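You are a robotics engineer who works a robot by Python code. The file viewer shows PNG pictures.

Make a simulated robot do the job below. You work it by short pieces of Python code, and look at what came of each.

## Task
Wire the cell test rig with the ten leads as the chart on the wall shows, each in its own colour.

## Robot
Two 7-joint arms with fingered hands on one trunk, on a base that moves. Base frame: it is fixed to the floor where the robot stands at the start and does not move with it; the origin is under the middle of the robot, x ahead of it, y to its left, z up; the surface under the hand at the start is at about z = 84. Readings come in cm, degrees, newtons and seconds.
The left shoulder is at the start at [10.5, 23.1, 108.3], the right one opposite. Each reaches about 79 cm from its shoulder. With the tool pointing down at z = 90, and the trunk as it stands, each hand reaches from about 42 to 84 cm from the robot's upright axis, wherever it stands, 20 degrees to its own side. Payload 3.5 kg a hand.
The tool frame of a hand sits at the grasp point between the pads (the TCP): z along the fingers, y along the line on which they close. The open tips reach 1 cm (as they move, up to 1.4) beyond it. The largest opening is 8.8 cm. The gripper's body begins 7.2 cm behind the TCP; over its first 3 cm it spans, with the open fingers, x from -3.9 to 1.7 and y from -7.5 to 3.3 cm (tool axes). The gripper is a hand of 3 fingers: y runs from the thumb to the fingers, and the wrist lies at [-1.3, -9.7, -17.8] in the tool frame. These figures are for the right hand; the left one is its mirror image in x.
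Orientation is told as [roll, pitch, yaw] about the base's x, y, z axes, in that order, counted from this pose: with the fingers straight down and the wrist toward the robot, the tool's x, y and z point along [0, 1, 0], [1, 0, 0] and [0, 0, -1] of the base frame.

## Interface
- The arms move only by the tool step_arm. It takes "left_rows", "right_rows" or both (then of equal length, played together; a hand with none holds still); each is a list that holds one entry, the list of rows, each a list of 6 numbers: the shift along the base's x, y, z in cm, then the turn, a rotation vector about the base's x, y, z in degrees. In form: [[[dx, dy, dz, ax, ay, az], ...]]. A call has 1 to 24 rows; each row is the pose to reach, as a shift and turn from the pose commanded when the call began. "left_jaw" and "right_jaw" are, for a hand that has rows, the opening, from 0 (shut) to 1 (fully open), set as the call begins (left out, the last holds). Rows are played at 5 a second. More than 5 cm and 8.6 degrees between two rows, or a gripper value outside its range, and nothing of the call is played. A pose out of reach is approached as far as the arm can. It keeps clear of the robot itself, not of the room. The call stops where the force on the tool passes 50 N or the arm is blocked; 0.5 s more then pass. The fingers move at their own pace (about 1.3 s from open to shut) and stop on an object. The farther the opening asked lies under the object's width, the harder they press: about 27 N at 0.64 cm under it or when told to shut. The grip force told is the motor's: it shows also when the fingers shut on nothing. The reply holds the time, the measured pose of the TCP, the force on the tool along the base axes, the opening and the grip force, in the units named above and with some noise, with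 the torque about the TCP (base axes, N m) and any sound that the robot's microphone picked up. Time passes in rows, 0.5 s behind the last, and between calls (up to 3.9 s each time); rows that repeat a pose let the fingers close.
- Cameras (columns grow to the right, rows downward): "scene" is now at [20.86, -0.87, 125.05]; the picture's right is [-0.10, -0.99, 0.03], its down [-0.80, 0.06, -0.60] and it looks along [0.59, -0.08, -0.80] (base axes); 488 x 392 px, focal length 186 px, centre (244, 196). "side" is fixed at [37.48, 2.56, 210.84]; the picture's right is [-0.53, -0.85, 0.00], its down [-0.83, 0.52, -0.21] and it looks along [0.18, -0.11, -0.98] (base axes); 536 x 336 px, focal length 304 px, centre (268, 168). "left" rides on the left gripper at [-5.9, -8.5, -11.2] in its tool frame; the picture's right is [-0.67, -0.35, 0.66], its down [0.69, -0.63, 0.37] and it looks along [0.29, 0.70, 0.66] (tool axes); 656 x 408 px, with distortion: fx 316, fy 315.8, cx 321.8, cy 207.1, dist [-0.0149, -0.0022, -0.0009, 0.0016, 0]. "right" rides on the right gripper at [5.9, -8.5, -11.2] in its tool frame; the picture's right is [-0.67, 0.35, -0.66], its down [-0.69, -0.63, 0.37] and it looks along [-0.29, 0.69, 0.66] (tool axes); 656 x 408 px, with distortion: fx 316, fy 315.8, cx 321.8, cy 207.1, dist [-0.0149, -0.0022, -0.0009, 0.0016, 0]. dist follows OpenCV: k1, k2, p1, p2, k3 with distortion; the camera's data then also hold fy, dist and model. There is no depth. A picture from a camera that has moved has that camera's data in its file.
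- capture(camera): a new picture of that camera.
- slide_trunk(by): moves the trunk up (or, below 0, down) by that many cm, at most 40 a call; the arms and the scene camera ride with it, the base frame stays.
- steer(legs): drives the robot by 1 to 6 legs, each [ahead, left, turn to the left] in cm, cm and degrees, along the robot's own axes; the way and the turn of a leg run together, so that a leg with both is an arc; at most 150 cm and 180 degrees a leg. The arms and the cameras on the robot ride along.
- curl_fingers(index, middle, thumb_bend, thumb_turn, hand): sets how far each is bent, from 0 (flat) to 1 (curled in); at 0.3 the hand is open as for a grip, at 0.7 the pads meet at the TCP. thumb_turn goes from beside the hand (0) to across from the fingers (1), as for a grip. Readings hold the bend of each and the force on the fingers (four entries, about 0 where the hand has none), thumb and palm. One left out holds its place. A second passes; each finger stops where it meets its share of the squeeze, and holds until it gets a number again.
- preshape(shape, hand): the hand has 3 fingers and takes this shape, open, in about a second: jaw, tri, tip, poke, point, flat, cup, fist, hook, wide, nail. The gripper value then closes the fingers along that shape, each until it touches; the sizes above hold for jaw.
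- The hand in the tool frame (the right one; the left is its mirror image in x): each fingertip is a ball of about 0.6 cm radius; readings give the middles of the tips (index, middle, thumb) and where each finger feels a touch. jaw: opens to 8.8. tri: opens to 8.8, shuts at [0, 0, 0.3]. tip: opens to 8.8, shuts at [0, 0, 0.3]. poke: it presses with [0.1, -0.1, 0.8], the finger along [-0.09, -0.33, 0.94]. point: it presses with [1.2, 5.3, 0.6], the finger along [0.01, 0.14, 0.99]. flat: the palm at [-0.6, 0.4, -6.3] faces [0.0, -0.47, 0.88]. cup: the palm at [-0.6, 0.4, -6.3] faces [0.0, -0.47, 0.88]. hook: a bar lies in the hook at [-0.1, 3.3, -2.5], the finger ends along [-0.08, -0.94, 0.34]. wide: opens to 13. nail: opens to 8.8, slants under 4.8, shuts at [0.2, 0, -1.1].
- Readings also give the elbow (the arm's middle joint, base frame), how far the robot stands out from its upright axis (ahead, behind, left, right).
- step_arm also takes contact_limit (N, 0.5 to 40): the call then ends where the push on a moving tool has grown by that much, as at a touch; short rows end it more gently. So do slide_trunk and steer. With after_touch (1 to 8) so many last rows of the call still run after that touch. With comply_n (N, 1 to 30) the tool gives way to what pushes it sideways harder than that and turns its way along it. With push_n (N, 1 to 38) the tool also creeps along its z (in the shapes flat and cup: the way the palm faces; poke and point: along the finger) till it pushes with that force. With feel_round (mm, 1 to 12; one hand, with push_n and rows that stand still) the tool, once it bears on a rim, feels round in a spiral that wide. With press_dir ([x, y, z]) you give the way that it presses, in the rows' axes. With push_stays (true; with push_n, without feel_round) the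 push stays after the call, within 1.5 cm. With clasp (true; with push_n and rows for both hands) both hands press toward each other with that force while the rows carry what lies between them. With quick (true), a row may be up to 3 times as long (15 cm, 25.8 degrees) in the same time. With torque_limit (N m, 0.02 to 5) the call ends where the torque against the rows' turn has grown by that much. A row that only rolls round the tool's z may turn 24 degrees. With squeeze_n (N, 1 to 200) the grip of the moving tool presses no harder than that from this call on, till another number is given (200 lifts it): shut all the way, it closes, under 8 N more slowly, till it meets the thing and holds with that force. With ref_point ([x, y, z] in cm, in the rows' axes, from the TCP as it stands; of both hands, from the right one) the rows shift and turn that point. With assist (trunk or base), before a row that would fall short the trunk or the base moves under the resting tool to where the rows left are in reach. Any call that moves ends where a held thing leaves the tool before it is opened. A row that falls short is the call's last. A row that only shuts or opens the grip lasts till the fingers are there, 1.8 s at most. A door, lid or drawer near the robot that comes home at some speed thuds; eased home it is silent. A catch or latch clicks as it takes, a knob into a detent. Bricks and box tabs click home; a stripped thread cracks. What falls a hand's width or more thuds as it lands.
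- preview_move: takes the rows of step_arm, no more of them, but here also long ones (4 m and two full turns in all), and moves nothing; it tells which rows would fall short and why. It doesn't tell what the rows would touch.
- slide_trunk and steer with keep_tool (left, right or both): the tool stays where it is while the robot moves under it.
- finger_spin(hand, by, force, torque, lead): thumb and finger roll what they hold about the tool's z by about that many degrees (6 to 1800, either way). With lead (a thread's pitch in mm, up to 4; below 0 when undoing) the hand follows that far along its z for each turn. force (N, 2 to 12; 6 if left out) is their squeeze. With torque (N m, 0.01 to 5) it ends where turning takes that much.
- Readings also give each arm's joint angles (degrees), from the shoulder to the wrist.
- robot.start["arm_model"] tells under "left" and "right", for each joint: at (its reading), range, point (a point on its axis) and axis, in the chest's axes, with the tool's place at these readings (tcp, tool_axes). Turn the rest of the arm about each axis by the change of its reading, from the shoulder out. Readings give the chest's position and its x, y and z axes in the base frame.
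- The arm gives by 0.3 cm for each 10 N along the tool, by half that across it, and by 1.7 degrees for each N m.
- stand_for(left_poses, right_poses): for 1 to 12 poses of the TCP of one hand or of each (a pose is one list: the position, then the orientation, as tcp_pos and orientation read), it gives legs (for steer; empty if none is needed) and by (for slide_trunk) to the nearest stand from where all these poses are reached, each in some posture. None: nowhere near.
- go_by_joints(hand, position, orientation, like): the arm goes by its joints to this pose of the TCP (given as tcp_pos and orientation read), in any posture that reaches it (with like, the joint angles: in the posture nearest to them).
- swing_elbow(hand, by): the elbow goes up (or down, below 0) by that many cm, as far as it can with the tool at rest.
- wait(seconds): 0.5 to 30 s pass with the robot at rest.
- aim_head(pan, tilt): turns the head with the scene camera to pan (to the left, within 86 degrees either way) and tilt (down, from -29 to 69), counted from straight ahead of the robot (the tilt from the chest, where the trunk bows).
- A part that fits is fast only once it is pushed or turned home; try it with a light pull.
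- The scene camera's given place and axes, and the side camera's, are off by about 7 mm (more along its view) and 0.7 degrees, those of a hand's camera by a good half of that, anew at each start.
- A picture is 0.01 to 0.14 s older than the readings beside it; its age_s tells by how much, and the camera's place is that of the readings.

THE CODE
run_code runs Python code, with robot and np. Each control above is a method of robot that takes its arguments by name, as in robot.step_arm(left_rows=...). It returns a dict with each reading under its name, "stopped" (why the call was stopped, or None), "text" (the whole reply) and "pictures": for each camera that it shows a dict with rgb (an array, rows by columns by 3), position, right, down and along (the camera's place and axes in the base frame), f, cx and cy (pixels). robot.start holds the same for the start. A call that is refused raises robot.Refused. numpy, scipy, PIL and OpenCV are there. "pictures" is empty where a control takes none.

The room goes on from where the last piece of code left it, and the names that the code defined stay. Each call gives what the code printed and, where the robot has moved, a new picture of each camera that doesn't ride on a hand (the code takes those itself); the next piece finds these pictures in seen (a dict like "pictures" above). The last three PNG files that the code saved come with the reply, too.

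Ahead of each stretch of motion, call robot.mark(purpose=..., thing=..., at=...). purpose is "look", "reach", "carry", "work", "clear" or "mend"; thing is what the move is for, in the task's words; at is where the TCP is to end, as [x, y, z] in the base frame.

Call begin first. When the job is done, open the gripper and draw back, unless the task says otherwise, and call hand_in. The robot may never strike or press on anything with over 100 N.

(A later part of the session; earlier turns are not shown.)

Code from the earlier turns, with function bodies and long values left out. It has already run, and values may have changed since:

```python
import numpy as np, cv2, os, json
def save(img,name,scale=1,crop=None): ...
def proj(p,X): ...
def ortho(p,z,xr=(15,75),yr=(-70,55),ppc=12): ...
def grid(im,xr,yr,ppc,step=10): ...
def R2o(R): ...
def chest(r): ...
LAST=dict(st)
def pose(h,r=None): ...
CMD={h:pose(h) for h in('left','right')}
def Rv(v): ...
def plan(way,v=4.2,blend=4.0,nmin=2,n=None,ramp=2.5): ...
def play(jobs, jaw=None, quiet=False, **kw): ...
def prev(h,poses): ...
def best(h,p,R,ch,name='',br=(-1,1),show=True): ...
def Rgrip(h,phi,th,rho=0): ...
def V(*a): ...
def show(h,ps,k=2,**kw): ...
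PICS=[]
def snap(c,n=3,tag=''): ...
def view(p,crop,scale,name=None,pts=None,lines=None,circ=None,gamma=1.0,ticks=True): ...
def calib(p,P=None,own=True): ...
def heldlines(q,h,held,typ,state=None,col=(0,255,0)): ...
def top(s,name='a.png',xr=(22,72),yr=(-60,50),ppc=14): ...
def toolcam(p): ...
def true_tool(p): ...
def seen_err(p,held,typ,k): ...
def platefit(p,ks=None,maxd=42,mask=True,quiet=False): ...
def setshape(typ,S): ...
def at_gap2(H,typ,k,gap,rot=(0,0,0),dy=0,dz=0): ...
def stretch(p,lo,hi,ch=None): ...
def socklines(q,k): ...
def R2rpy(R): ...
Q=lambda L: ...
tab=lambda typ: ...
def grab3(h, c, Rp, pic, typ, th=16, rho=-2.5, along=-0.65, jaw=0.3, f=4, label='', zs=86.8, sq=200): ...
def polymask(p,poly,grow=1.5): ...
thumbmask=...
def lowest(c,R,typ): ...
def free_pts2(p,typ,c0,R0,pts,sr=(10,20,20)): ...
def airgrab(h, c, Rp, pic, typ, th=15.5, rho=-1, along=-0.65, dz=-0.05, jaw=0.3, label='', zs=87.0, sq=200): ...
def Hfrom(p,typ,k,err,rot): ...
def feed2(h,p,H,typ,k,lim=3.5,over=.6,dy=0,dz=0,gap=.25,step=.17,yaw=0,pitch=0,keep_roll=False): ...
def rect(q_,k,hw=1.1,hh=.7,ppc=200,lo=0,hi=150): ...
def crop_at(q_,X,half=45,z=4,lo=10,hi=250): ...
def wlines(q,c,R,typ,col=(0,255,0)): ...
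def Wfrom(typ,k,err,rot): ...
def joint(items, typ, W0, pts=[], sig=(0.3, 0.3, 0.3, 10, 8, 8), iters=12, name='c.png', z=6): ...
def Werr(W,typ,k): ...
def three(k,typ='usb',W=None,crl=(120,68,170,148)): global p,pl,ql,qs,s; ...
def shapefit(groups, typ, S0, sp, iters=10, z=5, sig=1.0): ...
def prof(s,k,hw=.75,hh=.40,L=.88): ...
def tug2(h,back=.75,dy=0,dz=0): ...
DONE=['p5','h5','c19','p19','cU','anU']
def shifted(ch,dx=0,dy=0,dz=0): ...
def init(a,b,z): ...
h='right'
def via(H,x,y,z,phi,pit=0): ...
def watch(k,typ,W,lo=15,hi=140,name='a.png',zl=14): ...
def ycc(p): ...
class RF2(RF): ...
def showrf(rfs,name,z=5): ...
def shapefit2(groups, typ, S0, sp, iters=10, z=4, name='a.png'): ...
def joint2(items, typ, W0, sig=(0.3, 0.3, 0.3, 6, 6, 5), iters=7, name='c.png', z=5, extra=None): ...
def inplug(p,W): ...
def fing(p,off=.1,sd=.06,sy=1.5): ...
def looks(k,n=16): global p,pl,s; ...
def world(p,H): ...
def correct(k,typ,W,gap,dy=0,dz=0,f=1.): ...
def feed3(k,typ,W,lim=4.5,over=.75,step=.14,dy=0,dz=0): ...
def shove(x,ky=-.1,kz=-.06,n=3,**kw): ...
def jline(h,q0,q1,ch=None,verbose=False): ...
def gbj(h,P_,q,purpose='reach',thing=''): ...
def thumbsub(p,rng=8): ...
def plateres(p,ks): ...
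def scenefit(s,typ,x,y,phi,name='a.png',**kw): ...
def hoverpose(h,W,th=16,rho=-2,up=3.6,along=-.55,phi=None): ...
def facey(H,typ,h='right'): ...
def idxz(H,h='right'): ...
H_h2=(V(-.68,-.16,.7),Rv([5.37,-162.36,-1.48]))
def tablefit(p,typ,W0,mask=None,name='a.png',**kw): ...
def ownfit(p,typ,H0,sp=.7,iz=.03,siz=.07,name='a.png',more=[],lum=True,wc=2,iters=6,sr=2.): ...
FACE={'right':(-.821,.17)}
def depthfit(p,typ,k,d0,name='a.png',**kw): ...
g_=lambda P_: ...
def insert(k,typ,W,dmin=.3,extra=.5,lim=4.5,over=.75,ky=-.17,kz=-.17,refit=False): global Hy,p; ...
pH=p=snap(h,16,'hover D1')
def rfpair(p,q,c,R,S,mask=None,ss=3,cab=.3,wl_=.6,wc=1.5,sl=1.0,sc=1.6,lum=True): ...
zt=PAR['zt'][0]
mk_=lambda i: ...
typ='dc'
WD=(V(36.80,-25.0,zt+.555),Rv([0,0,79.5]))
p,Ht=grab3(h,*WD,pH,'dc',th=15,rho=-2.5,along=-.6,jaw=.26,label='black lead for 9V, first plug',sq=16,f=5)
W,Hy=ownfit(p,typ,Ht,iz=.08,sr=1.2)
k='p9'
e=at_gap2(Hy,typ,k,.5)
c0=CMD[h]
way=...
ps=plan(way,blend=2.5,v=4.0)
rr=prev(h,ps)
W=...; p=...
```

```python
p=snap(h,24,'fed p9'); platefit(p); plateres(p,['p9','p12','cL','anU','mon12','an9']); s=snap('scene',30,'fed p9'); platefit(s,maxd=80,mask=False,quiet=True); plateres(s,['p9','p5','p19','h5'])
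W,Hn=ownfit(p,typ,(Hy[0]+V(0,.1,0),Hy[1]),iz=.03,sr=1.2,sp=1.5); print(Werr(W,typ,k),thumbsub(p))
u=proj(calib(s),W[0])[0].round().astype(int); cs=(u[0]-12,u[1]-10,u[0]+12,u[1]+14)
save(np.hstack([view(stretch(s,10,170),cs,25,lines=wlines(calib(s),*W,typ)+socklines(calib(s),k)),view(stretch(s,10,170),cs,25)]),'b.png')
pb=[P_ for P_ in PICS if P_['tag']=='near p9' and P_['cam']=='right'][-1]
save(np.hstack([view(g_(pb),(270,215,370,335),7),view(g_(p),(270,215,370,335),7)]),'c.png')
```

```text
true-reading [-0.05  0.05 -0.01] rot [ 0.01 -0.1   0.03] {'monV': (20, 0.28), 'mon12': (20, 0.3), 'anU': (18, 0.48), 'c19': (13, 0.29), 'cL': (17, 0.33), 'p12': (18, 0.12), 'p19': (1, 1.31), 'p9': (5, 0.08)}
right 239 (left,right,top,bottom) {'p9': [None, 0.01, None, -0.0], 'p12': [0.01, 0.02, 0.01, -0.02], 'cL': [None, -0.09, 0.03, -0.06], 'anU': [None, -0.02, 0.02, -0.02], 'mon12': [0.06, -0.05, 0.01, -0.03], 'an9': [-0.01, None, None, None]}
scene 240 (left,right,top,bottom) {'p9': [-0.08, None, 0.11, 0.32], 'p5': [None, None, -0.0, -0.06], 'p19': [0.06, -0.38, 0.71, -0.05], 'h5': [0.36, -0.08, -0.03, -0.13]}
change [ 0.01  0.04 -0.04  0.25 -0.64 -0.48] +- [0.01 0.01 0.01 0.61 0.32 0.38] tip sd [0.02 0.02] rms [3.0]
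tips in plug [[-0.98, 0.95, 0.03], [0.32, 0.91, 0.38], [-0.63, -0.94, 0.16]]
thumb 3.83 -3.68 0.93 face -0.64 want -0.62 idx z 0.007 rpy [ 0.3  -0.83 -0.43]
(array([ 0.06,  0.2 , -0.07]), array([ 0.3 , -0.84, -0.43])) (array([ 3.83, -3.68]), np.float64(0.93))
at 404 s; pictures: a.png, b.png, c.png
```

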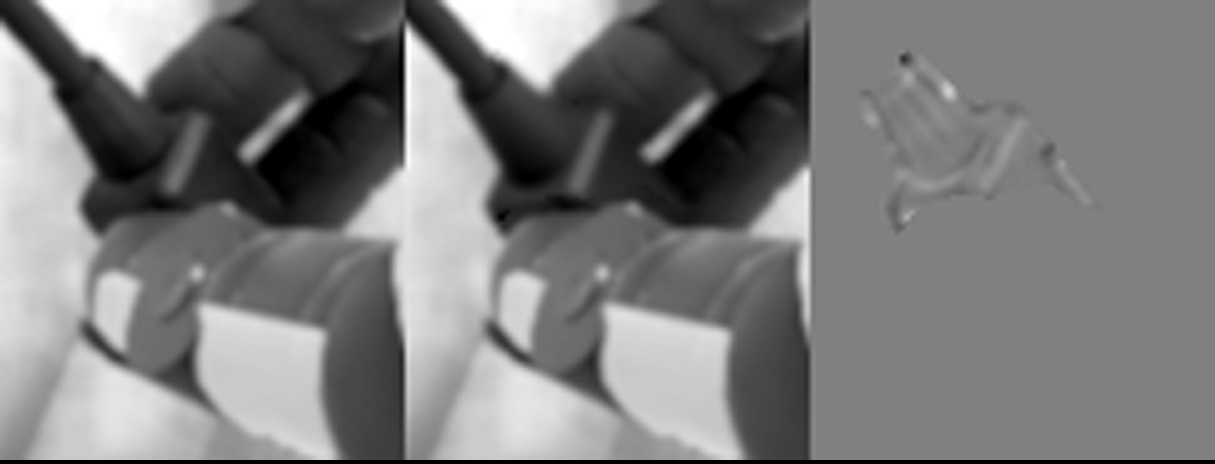

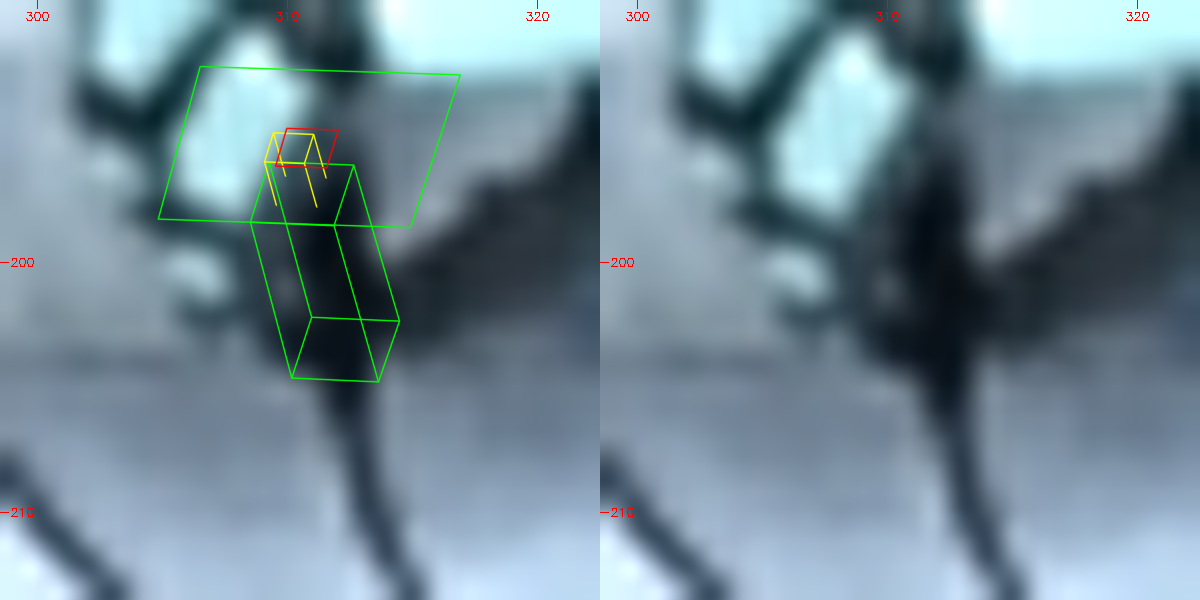

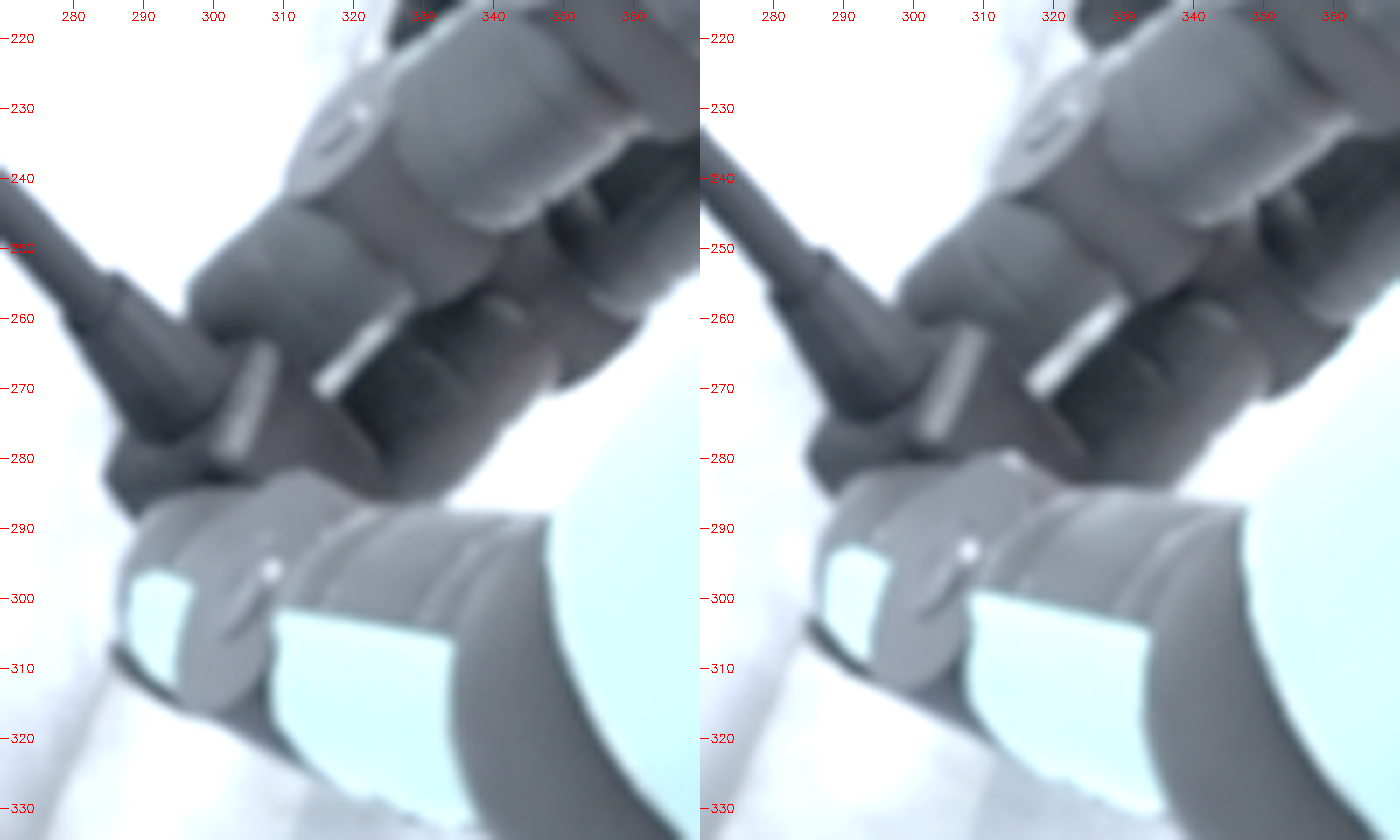

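```python
def thumbface(p):
    h=p['cam']; (su,sv),sc=thumbsub(p); q=toolcam(p); X=V(.05 if h=='right' else -.05,-1.5,-.3); J=np.array([(proj(q,X+.1*d)[0]-proj(q,X)[0])/.1 for d in np.eye(3)[:2]]).T
    d=np.linalg.solve(J,V(su,sv)-V(*FACE[h][1])); return FACE[h][0]+d[1],d[0],sc
FACE={'right':(-.821,(1.06,.17))}
for P_ in PICS[183:]:
    if P_['cam']=='right' and not P_['tag'].startswith(('hover','retreat')): tp=np.array(P_['state']['right_fingertips']); print(P_['id'],P_['tag'][:22],np.round(thumbface(P_),3),tp[2].round(2),round((tp[0,1]*.65+tp[1,1]*.35+tp[2,1])/2,2))
def ownfit(p,typ,H0,sp=.7,iz=.03,siz=.07,name='a.png',more=[],lum=True,wc=2,iters=6,sr=2.,sf=.015):
    h=p['cam']; t,R=true_tool(p); fy,dx,sc=thumbface(p)
    def ex_(c,Rp):
        H=(R.T@(c-t),R.T@Rp); return np.array([(facey(H,typ,h)-fy)/sf,(idxz(H,h)-iz)/siz])
    W=joint2([(p,thumbmask(p),dict(sl=1.0,wl_=.4,wc=wc,lum=lum))]+more,typ,(t+R@H0[0],R@H0[1]),sig=(.4,.3,.3,sr,sp*.6,4),name=name,iters=iters,extra=ex_)
    H=inplug(p,W); print('thumb dx %.2f score %.2f'%(dx,sc),'face',round(facey(H,typ,h),3),'want',round(fy,3),'idx z',round(idxz(H,h),3),'rpy',R2rpy(W[1])); return W,H
c=CMD[h]; robot.mark(purpose='mend',thing='line the pin up with POWER SUPPLY 9V again',at=[round(float(x),1) for x in c[0]+V(-.35,-.17,.12)])
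r=play({h:[(c[0]+V(-.3,0,0),c[1]),(c[0]+V(-.38,-.17,.12),c[1])]})
p=snap(h,24,'near p9'); platefit(p,quiet=True); s=snap('scene',30,'near p9'); platefit(s,maxd=80,mask=False,quiet=True)
W,Hn=ownfit(p,typ,Hn,iz=.05,sr=1.2,sp=1.); print(Werr(W,typ,k))
save(np.hstack([view(stretch(s,10,170),cs,25,lines=wlines(calib(s),*W,typ)+socklines(calib(s),k)),view(stretch(s,10,170),cs,25)]),'b.png')
```

```text
183 closed yellow lead, ri [-0.82 -0.01  0.83] [-0.01 -1.18  0.21] -0.08
185 near h2 [-0.82 -0.    0.95] [ 0.11 -1.18  0.27] -0.07
188 near h2 [-0.82 -0.    0.94] [ 0.11 -1.18  0.27] -0.11
191 near h2 [-0.77 -0.02  0.94] [ 0.01 -1.21  0.18] -0.09
194 near h2 [-0.67  0.06  0.94] [ 0.13 -1.11  0.17] -0.05
200 closed yellow lead, ot [-0.93 -0.11  0.93] [-0.16 -1.27  0.19] -0.24
201 near cL [-0.96  0.01  0.96] [ 0.15 -1.41  0.18] -0.28
204 near cL [-0.96  0.    0.96] [ 0.05 -1.27  0.23] -0.2
207 near cL [-0.79  0.1   0.97] [ 0.23 -1.24  0.22] -0.19
211 after cL [-0.82 -0.07  0.96] [-0.03 -1.34  0.22] -0.23
216 closed green lead, fir [-0.88 -0.03  0.91] [ 0.03 -1.19  0.25] -0.1
217 near h1 [-0.92 -0.01  0.94] [ 0.08 -1.35  0.26] -0.21
219 near h1 [-0.92 -0.01  0.94] [ 0.08 -1.35  0.26] -0.21
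220 fed h1 [-0.89  0.02  0.95] [ 0.04 -1.29  0.29] -0.23
221 home h1 [-0.67  0.18  0.94] [ 0.33 -1.05  0.23] -0.07
222 home h1 [-0.67  0.27  0.96] [ 0.32 -1.13  0.21] -0.1
225 closed green lead, oth [-0.93 -0.07  0.88] [-0.03 -1.29  0.14] -0.18
226 near prL [-0.9  -0.03  0.94] [-0.04 -1.3   0.2 ] -0.19
229 near prL [-0.89 -0.05  0.93] [-0.04 -1.3   0.2 ] -0.15
230 fed prL [-0.92 -0.03  0.93] [ 0.16 -1.31  0.23] -0.19
231 home prL [-0.7   0.2   0.96] [ 0.32 -1.19  0.14] -0.13
234 closed black lead for  [-0.66 -0.06  0.79] [ 0.   -0.99  0.18] -0.07
235 near p9 [-0.71 -0.12  0.93] [-0.11 -1.14  0.23] -0.15
237 near p9 [-0.7  -0.13  0.91] [-0.11 -1.14  0.23] -0.15
238 fed p9 [-0.6  -0.04  0.93] [-0.07 -1.02  0.2 ] -0.08
239 fed p9 [-0.6  -0.04  0.93] [-0.07 -1.02  0.2 ] -0.08
right tcp [63.28, -2.16, 88.38] [-15.9, -4.0, 87.5] F [3.6, 0.7, 0.0] M [0.0, 0.0, 0.03] w 0.59 g 15.8 ff [7.3, 5.5, 0.0, 0.1, 13.0, 0.0]
   q [102.9, 65.2, -95.9, 81.6, -52.5, 47.9, 89.6] elbow [34.43, -26.45, 112.41] tips [[0.48, 0.69, 0.31], [-0.92, 0.94, 0.43], [-0.23, -1.08, 0.22]]
   stopped: None | clock: 405.2 | right joints allow a turn about the tool's z of: [30.0, -360.0]
change [ 0.11  0.02 -0.03 -0.68  0.32  4.9 ] +- [0.01 0.01 0.01 0.75 0.41 0.4 ] tip sd [0.03 0.03] rms [4.4]
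tips in plug [[-1.12, 0.87, 0.05], [0.28, 0.93, 0.32], [-0.67, -0.98, 0.19]]
thumb dx -0.20 score 0.90 face -0.689 want -0.667 idx z 0.041 rpy [-0.44 -0.58  4.36]
(array([0.01, 0.09, 0.02]), array([-0.41, -0.59,  4.35]))
at 405 s; pictures: scene, side, a.png, b.png
```

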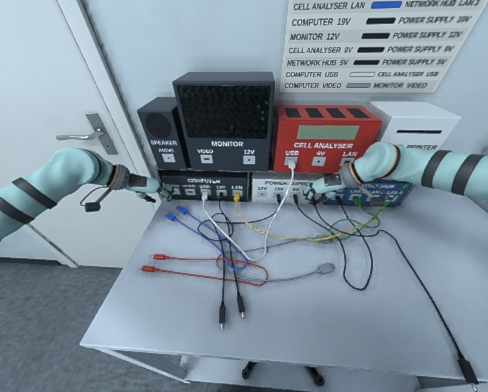

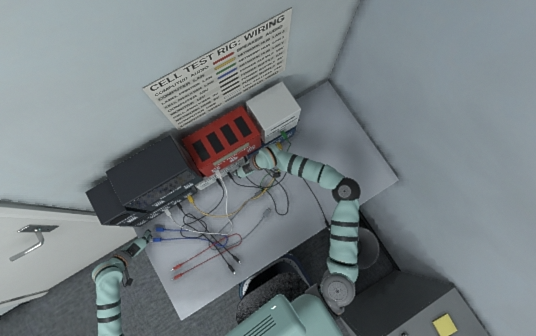

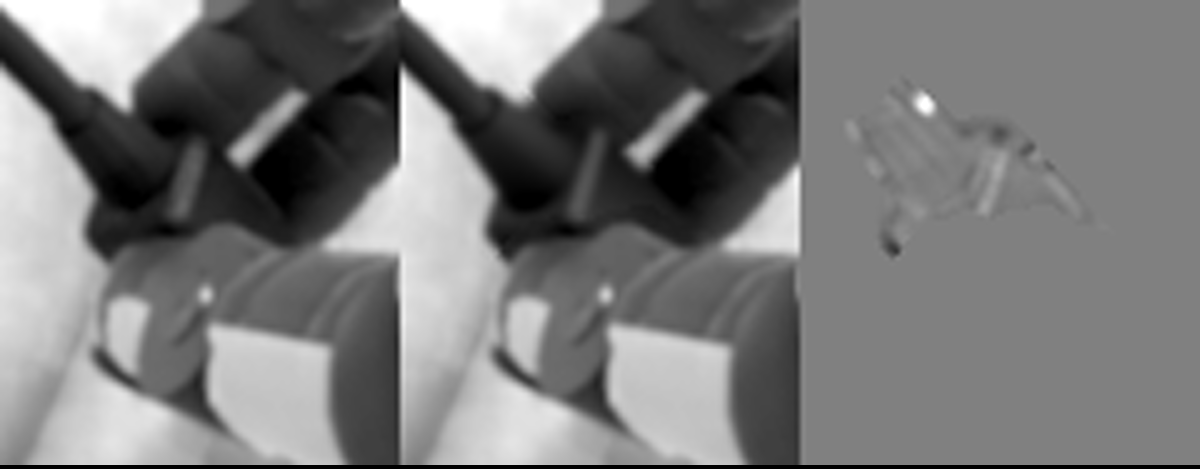

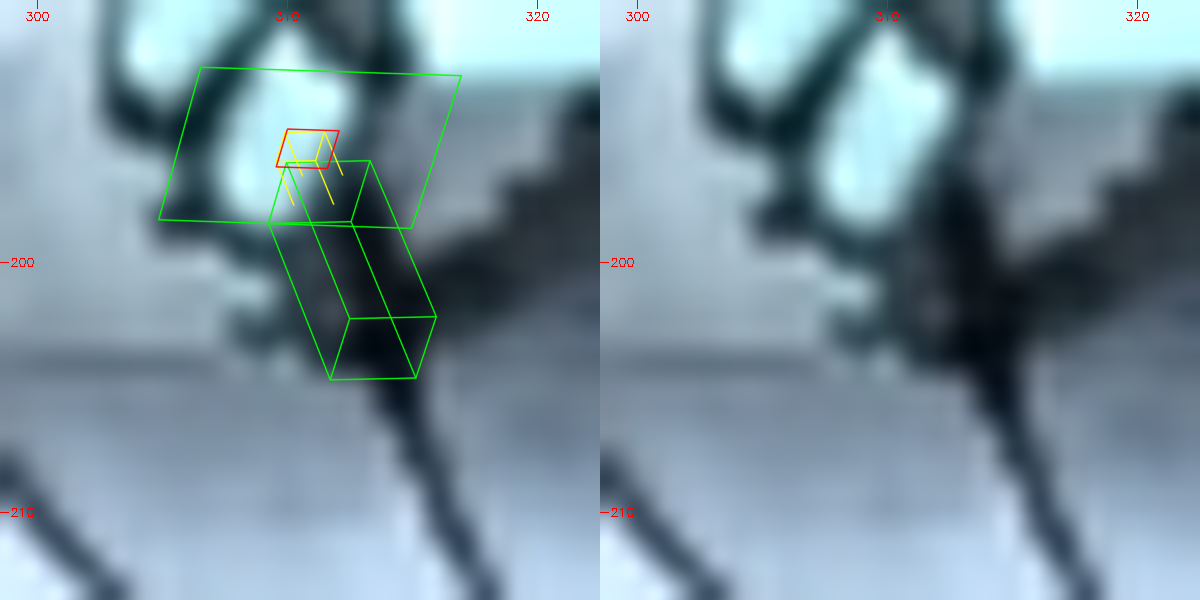

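```python
c=CMD[h]; p0=pose(h)[0]; robot.mark(purpose='work',thing='push the black plug into POWER SUPPLY 9V',at=[round(float(x),1) for x in c[0]+V(1,0,0)])
r=play({h:[(c[0]+V(*d),c[1]) for d in((.3,.1,-.03),(.7,.05,-.1),(1.1,-.02,-.17),(1.45,-.08,-.23))]},jaw={h:0},squeeze_n=200); print(pose(h)[0]-p0,[l for l in r['text'].split('\n') if 'heard' in l])
p=snap(h,12,'home p9'); platefit(p,quiet=True); W=depthfit(p,typ,k,.75)
```

```text
right tcp [64.02, -2.04, 88.35] [-15.5, -4.2, 87.7] F [-11.9, 2.9, 3.3] M [-0.03, 0.01, 0.08] w 0.58 g 27.0 ff [17.3, 11.9, 0.0, 0.0, 27.0, 0.1]
   q [102.0, 62.7, -95.2, 77.0, -51.8, 50.4, 87.0] elbow [34.93, -25.72, 112.37] tips [[0.65, 0.84, 0.29], [-0.66, 0.96, 0.33], [0.33, -1.0, 0.16]]
   stopped: None | clock: 406.4 | right joints allow a turn about the tool's z of: [30.0, -360.0]
[ 0.74  0.12 -0.03] []
change [-0.23 -0.02 -0.02  0.75 -2.64 -0.2 ] +- [0.03 0.02 0.01 1.43 0.73 0.6 ] tip sd [0.03 0.03] rms [7.2]
(array([ 0.52, -0.03,  0.08]), array([ 0.75, -2.64, -0.2 ]))
tips in plug [[-1.08, 1.01, -0.04], [0.21, 1.07, 0.22], [-0.87, -0.84, 0.05]]
at 406 s; pictures: scene, side, a.png
```

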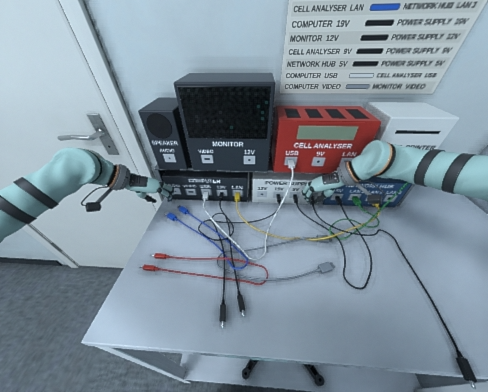

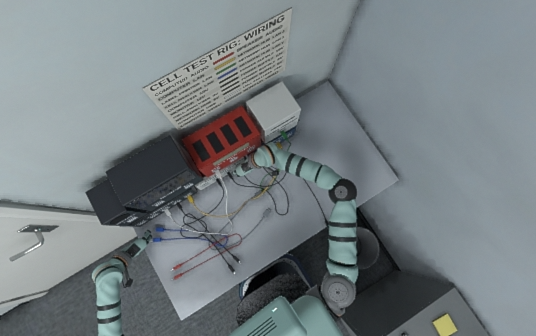

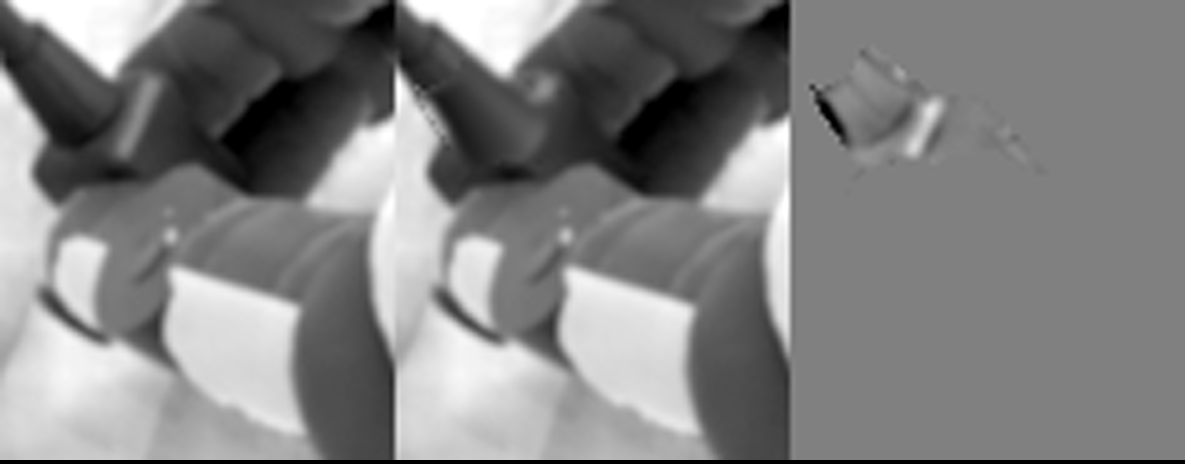

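```python
W=joint2([(p,thumbmask(p),dict(sl=1.0))],typ,Wfrom(typ,k,(.2,0,0),(0,0,0)),sig=(.5,.1,.1,1.5,3,3),name='a.png',iters=8,extra=lambda c,R:Werr((c,R),typ,k)[0][1:]/.04); print(Werr(W,typ,k)); H_=inplug(p,W); print(facey(H_,typ),thumbface(p),LAST[h+'_touch'])
s=snap('scene',30,'push p9'); platefit(s,maxd=80,mask=False,quiet=True)
save(np.hstack([view(stretch(s,10,170),cs,25,lines=wlines(calib(s),*W,typ)+socklines(calib(s),k)),view(stretch(s,10,170),cs,25)]),'b.png')
view(stretch(p,10,200),(330,20,520,200),6,'c.png',lines=wlines(calib(p),*Wfrom(typ,'p19',(.82,0,0),(0,0,0)),typ)+wlines(calib(p),*Wfrom(typ,'p5',(.82,0,0),(0,0,0)),typ))
```

```text
change [-0.01 -0.02 -0.07  1.41 -2.65  0.64] +- [0.01 0.01 0.01 0.7  0.35 0.35] tip sd [0.02 0.02] rms [3.1]
(array([0.19, 0.  , 0.04]), array([ 1.41, -2.65,  0.64]))
tips in plug [[-0.73, 1.02, -0.03], [0.56, 1.06, 0.23], [-0.55, -0.84, 0.09]]
-0.7006856826800936 (np.float64(-0.4704623321524207), np.float64(0.23712494073634918), np.float64(0.92)) [[0.63, 0.51, 0.29], [-0.59, 0.61, 0.32], [0.3, -0.63, 0.17]]
at 406 s; pictures: a.png, b.png, c.png
```

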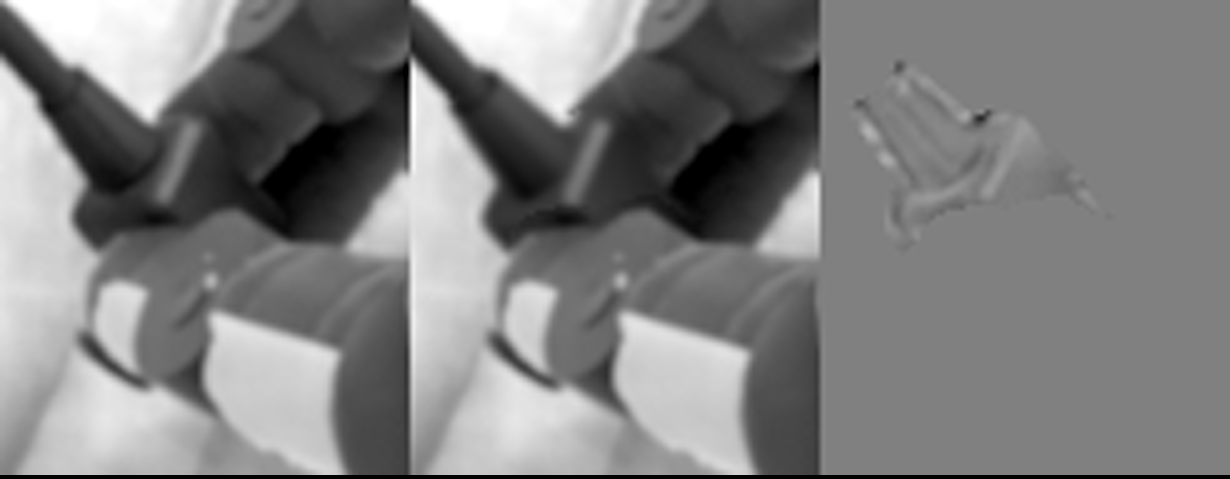

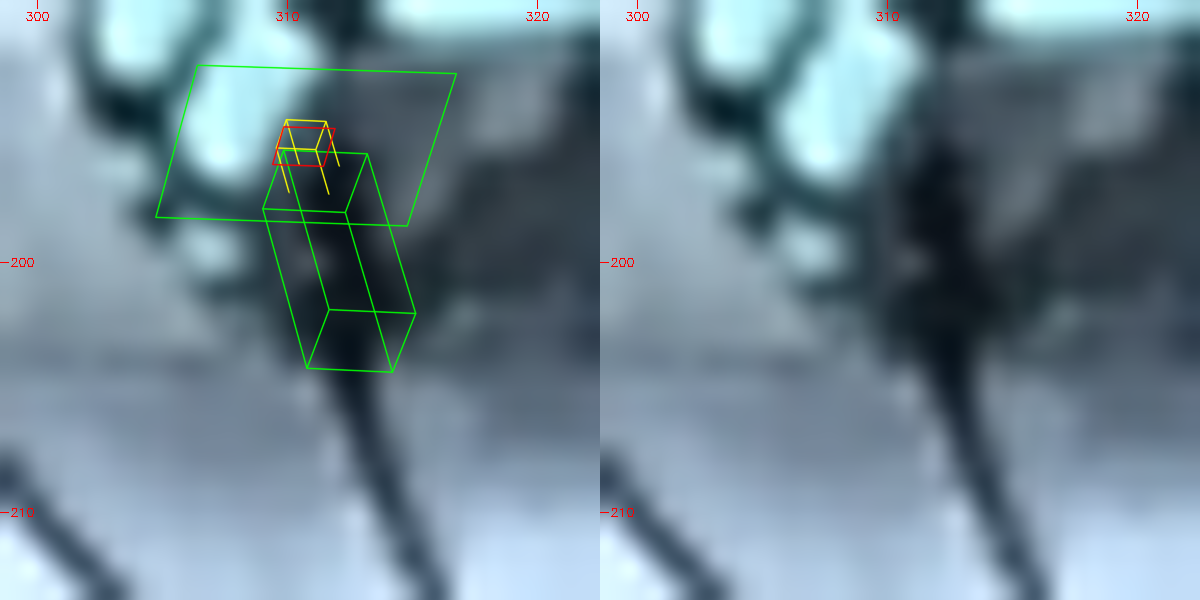

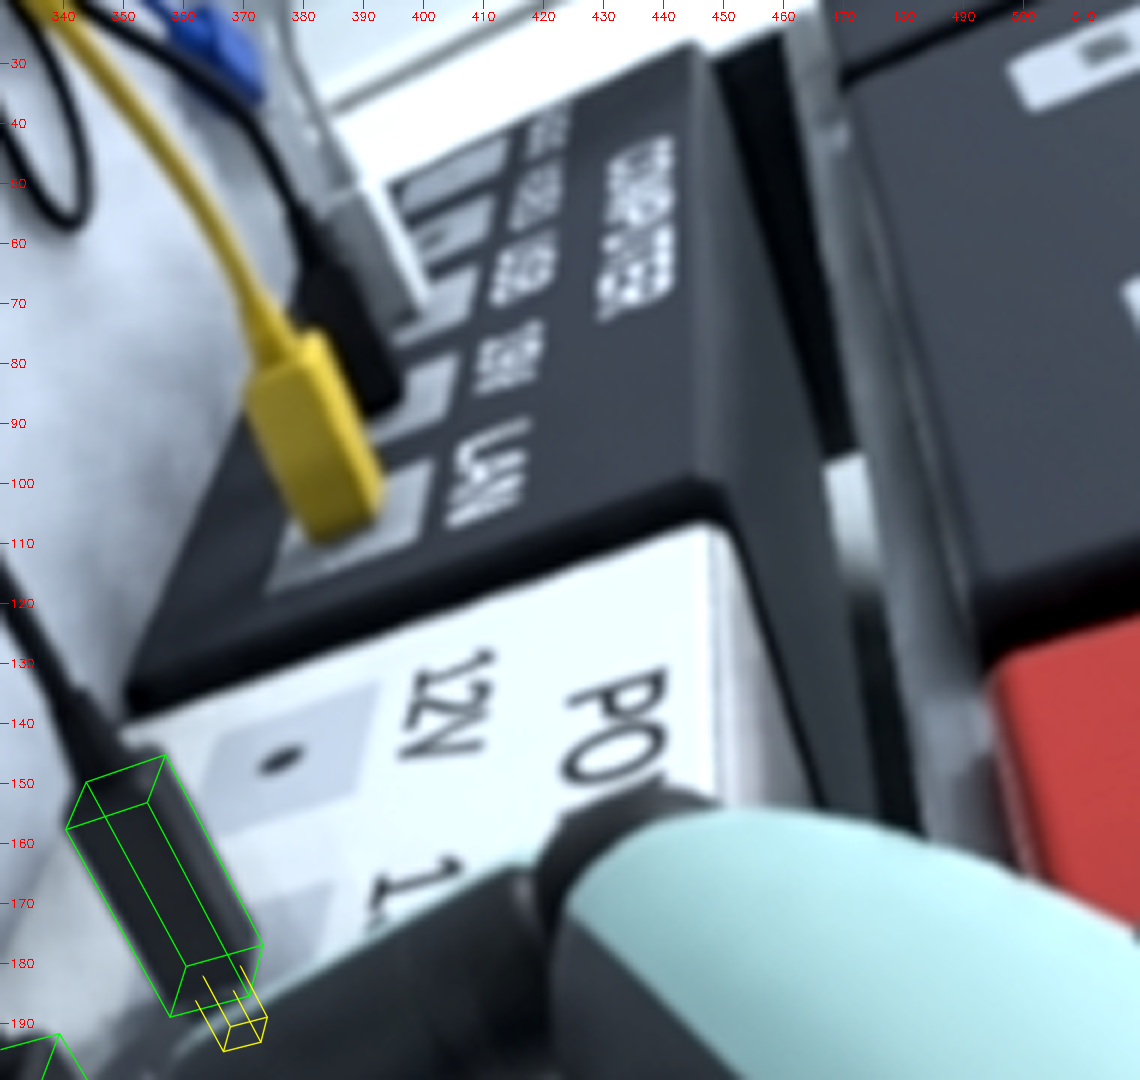

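```python
r=shove(.85,ky=-.14,kz=.02,n=2); p=snap(h,12,'home p9'); platefit(p,quiet=True)
def depthfit(p,typ,k,d0,name='a.png',**kw):
    W=joint2([(p,thumbmask(p),dict(dict(sl=1.0,wl_=.4,wc=2),**kw))],typ,Wfrom(typ,k,(d0,0,0),(0,0,0)),sig=(.5,.1,.1,1.5,3,3),name=name,iters=7,extra=lambda c,R:Werr((c,R),typ,k)[0][1:]/.03); print(Werr(W,typ,k)); inplug(p,W); return W
W=depthfit(p,typ,k,.72)
```

```text
right tcp [64.58, -2.02, 88.48] [-15.3, -4.1, 87.7] F [-20.8, 3.1, 4.6] M [0.02, 0.06, 0.1] w 0.59 g 26.9 ff [18.5, 11.7, 0.0, 0.1, 27.4, 0.0]
   q [101.7, 61.3, -94.7, 73.9, -51.5, 52.5, 85.1] elbow [35.44, -25.16, 111.96] tips [[0.65, 0.84, 0.29], [-0.66, 0.96, 0.33], [0.41, -0.82, 0.16]]
   stopped: None | clock: 407.3 | right joints allow a turn about the tool's z of: [30.0, -70.0] | heard: snap
moved [0.56 0.02 0.13] F [-20.8, 3.1, 4.6] ['heard: snap']
change [-0.11 -0.04  0.07  1.03  0.96  1.76] +- [0.01 0.01 0.01 0.69 0.29 0.28] tip sd [0.02 0.02] rms [2.9]
(array([0.61, 0.03, 0.03]), array([1.03, 0.96, 1.76]))
tips in plug [[-0.56, 0.98, -0.02], [0.71, 0.99, 0.31], [-0.48, -0.7, 0.08]]
at 407 s; pictures: scene, side, a.png
```

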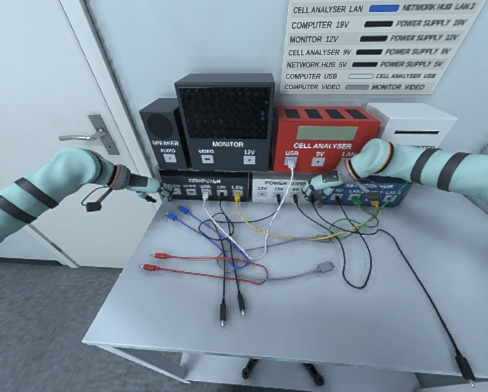

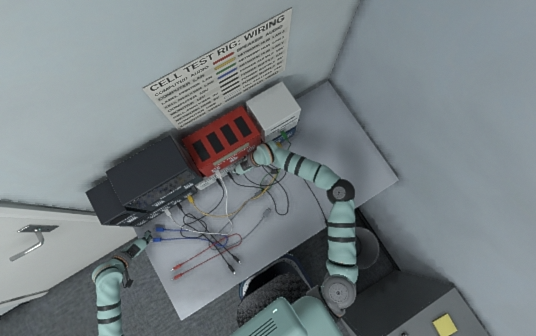

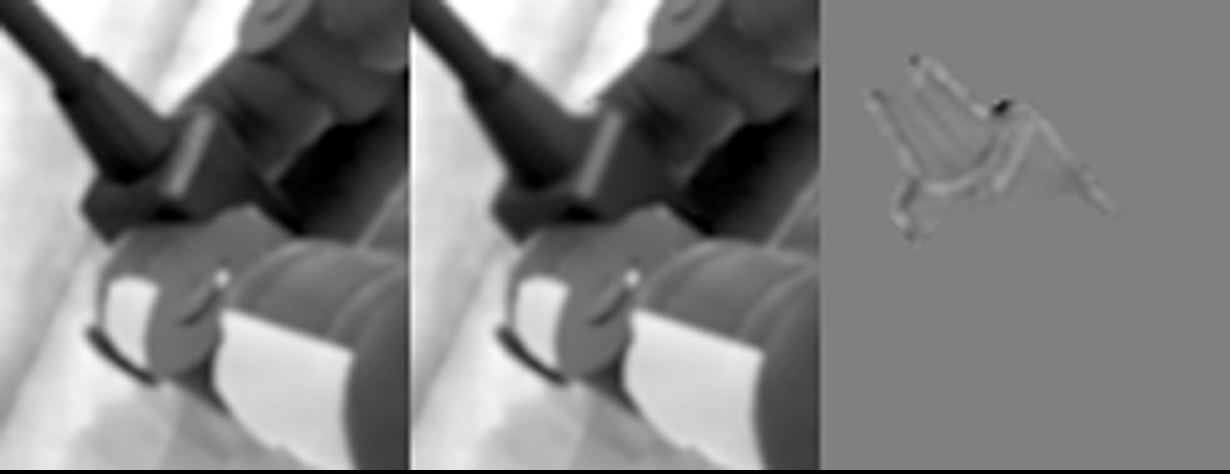

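```python
robot.mark(purpose='work',thing='light pull on the black plug in POWER SUPPLY 9V',at=[round(float(x),1) for x in CMD[h][0]-V(.6,0,0)])
r=tug2(h,1.2,.2,.2); DONE.append('p9'); p=snap(h,12,'tug p9'); platefit(p,quiet=True); W=depthfit(p,typ,k,.7)
s=snap('scene',24,'after p9'); platefit(s,maxd=80,mask=False,quiet=True); view(s,(440,335,488,392),14,'b.png')
save(grid(ortho(calib(s),84.7,(23,35),(-27,-15),60),(23,35),(-27,-15),60),'c.png')
```

```text
pull [-1.4, 1.7, 1.1] moved -0.44 []
change [-0.08 -0.01  0.04  2.02 -0.15  0.98] +- [0.01 0.01 0.01 0.86 0.31 0.3 ] tip sd [0.02 0.02] rms [2.9]
(array([0.62, 0.03, 0.05]), array([ 2.02, -0.15,  0.98]))
tips in plug [[-0.72, 0.92, 0.04], [0.75, 0.91, 0.43], [-0.66, -0.9, 0.04]]
at 408 s; pictures: scene, side, a.png, b.png, c.png
```

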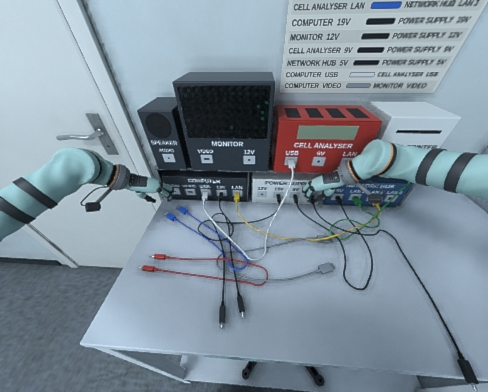

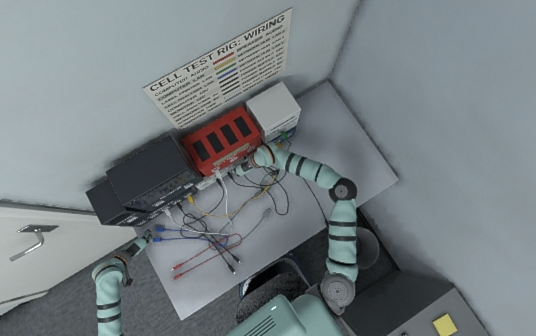

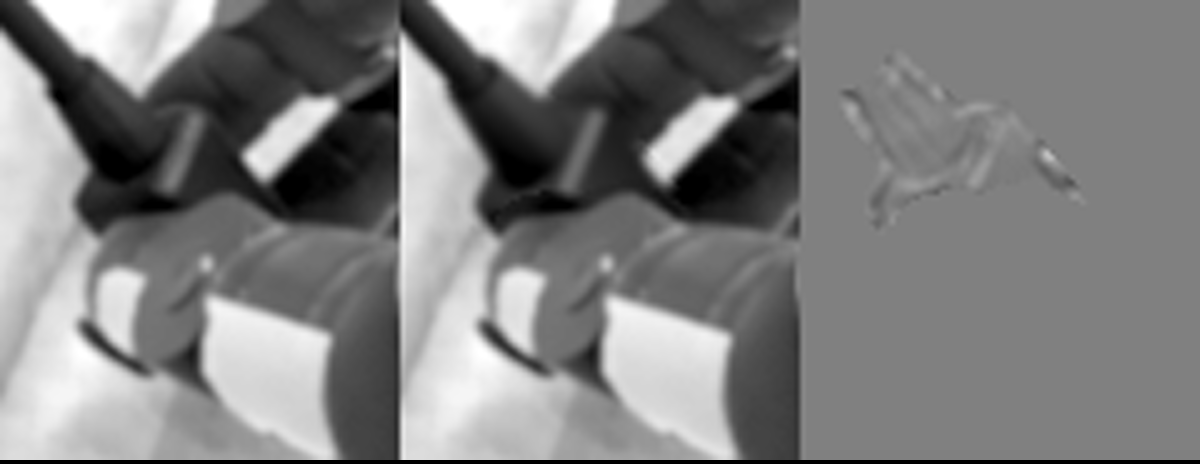

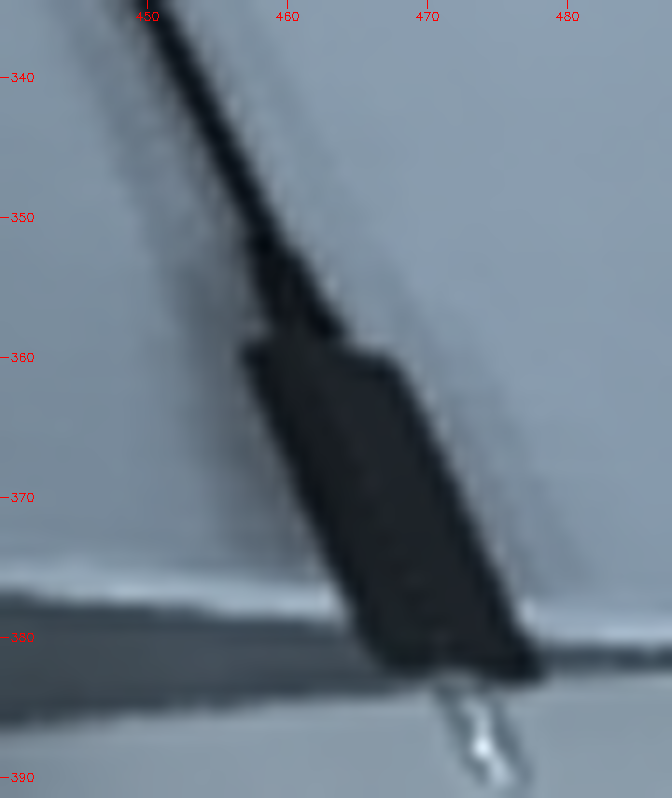

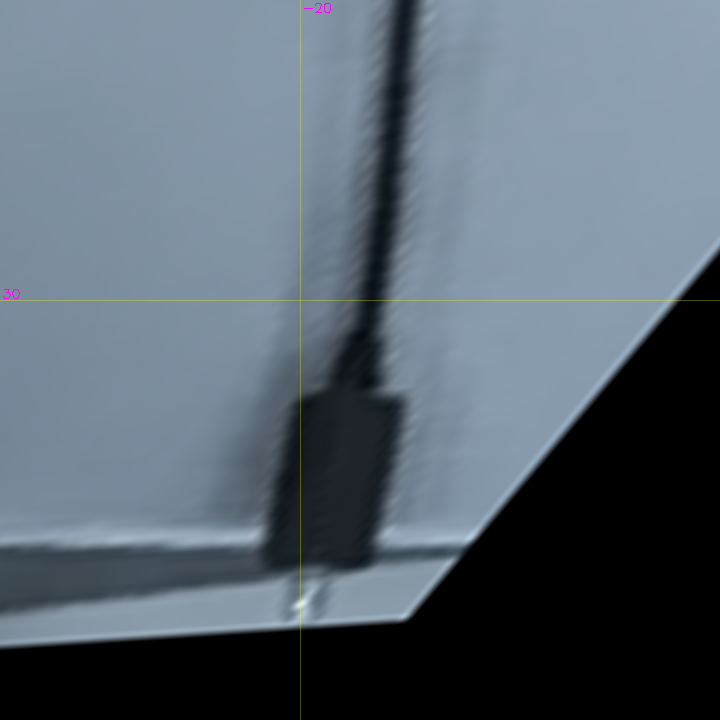

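```python
W19=joint2([(p,polymask(p,[(350,196),(420,160),(420,210),(350,210)],2),dict(sl=1.0))],typ,Wfrom(typ,'p19',(.75,0,0),(0,0,0)),sig=(.5,.02,.02,1,1,1),name='a.png',iters=6); print(Werr(W19,typ,'p19'))
r=tug2(h,.3,.06,.04)
WD2=(V(26.95,-20.55,zt+.555),Rv([0,0,170])); ch=chest(LAST); gp=hoverpose(h,WD2,th=15,up=0)
for d in((0,0,0),(0,0,8),(0,0,12),(-5,0,0),(-7,0,0),(0,8,0)):
    c_=shifted(ch,*d); print(d); best(h,*gp,c_,' D2',br=(1,)); best(h,*at_gap2(Hy,'dc','an9',-1.1),c_,' an9',br=(1,)); best(h,*at_gap2(H_h2,'lan','h3',-1.4),c_,' h3',br=(1,)); best(h,*at_gap2(H_h2,'lan','anL',-1.4),c_,' anL',br=(1,))
print(robot.stand_for(right_poses=[list(map(float,np.r_[gp[0],R2o(gp[1])]))])['text'])
```

```text
change [-0.06  0.    0.01 -2.31 -0.77 -1.18] +- [0.01 0.01 0.   0.4  0.19 0.41] tip sd [0.02 0.01] rms [4.7]
(array([ 0.69, -0.04,  0.04]), array([-2.31, -0.77, -1.18]))
pull [5.2, -0.3, 0.4] moved 0.07 []
(0, 0, 0)
 D2 r | none
 an9 r | m71 [99, 61, -65, 73, -81, 77, 97] el[36, -25, 112] J7 -7..97
 h3 r | m38 [91, 68, -87, 40, -60, 94, 35] el[33, -29, 109] J7 -20..38
 anL r | m65 [101, 68, -72, 67, -75, 85, 76] el[34, -27, 114] J7 51..77
(0, 0, 8)
 D2 r | m5 [112, 76, -136, 139, -131, 101, -35] el[30, -31, 123] J7 -61..-31
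 an9 r | m68 [85, 58, -55, 76, -90, 74, 98] el[36, -26, 114] J7 -3..97
 h3 r | m31 [84, 62, -91, 33, -51, 89, 29] el[34, -27, 113] J7 -9..32
 anL r | m69 [94, 67, -76, 71, -70, 73, 76] el[34, -28, 119] J7 20..77
(0, 0, 12)
 D2 r | m10 [103, 72, -134, 134, -134, 97, -31] el[32, -30, 124] J7 -57..-23
 an9 r | m68 [78, 55, -50, 76, -95, 73, 97] el[35, -25, 115] J7 1..96
 h3 r | m21 [81, 55, -94, 23, -48, 91, 23] el[35, -25, 114] J7 -1..25
 anL r | m69 [88, 66, -71, 71, -73, 71, 76] el[34, -28, 120] J7 -23..77
(-5, 0, 0)
 D2 r | m9 [127, 82, -133, 135, -125, 114, -55] el[22, -31, 120] J7 -86..-50
 an9 r | m49 [111, 52, -89, 51, -60, 76, 81] el[33, -20, 115] J7 19..83
 h3 r | none
 anL r | m40 [110, 55, -89, 42, -64, 90, 61] el[32, -21, 115] J7 4..62
(-7, 0, 0)
 D2 r | m13 [128, 79, -134, 130, -123, 113, -57] el[21, -30, 120] J7 -91..-52
 an9 r | m35 [112, 45, -90, 37, -59, 83, 73] el[32, -16, 115] J7 30..75
 h3 r | none
 anL r | m19 [110, 44, -91, 21, -66, 101, 49] el[32, -16, 114] J7 22..50
(0, 8, 0)
 D2 r | m6 [10, 104, -11, 138, -156, 143, -90] el[14, -30, 112] J7 -90..-78
 an9 r | m66 [100, 69, -72, 68, -72, 81, 83] el[33, -20, 113] J7 57..84
 h3 r | none
 anL r | m56 [107, 72, -86, 58, -65, 91, 59] el[32, -20, 115] J7 41..61
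legs: []
by: 0.0
at 409 s; pictures: scene, side, a.png
```

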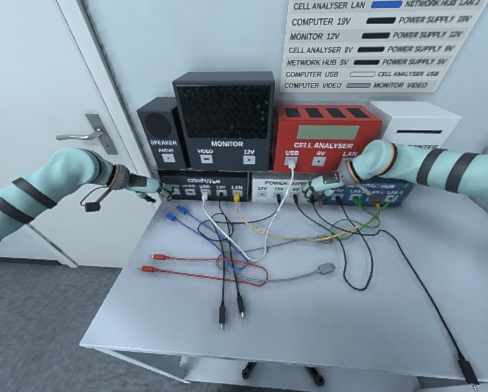

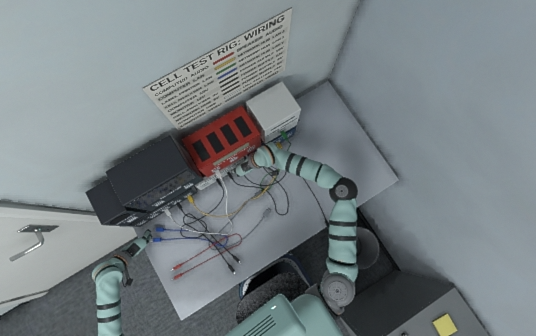

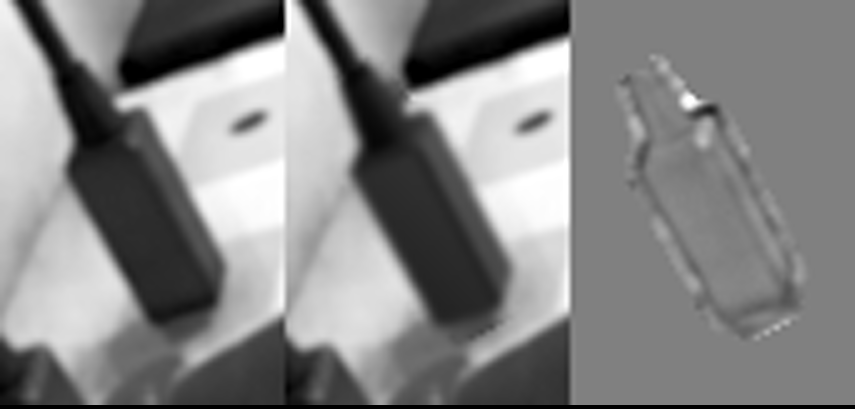

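```python
setshape('dc',(2.86,1.11,1.11,.10,.395,.256,1.0,.98,.5,.5,.19)); SEAT={'dc':.82,'lan':1.06}
c=CMD[h]; hov=hoverpose(h,WD2,th=15,up=3.8)
way=[c,(c[0]+V(-1.8,0,3.5),c[1]),(V(52,-4,95),Rgrip(h,25,15,-2.5)),(V(40,-11,96),Rgrip(h,95,15,-2.5)),(hov[0]+V(2,1,2.5),Rgrip(h,155,15,-2.5)),hov]
ps=[c,c]+plan(way,blend=3,v=4.45); rr=prev(h,ps+[(gp[0]-V(0,0,.3),gp[1])]); print(len(ps))
```

```text
right hand would fall short: row 13 (row 13: joint 4 at its end (1 is at the shoulder); short by 0.5 cm and 2.0 degrees; another posture of the arm reaches the last pose; with assist the robot looks for a place from which the rows are in reach)
right fingertips at the last pose, as now bent (base frame): [[27.8, -21.7, 84.4], [26.3, -21.5, 84.8], [27.8, -19.8, 84.6]]
26
at 409 s; pictures: scene, side
```

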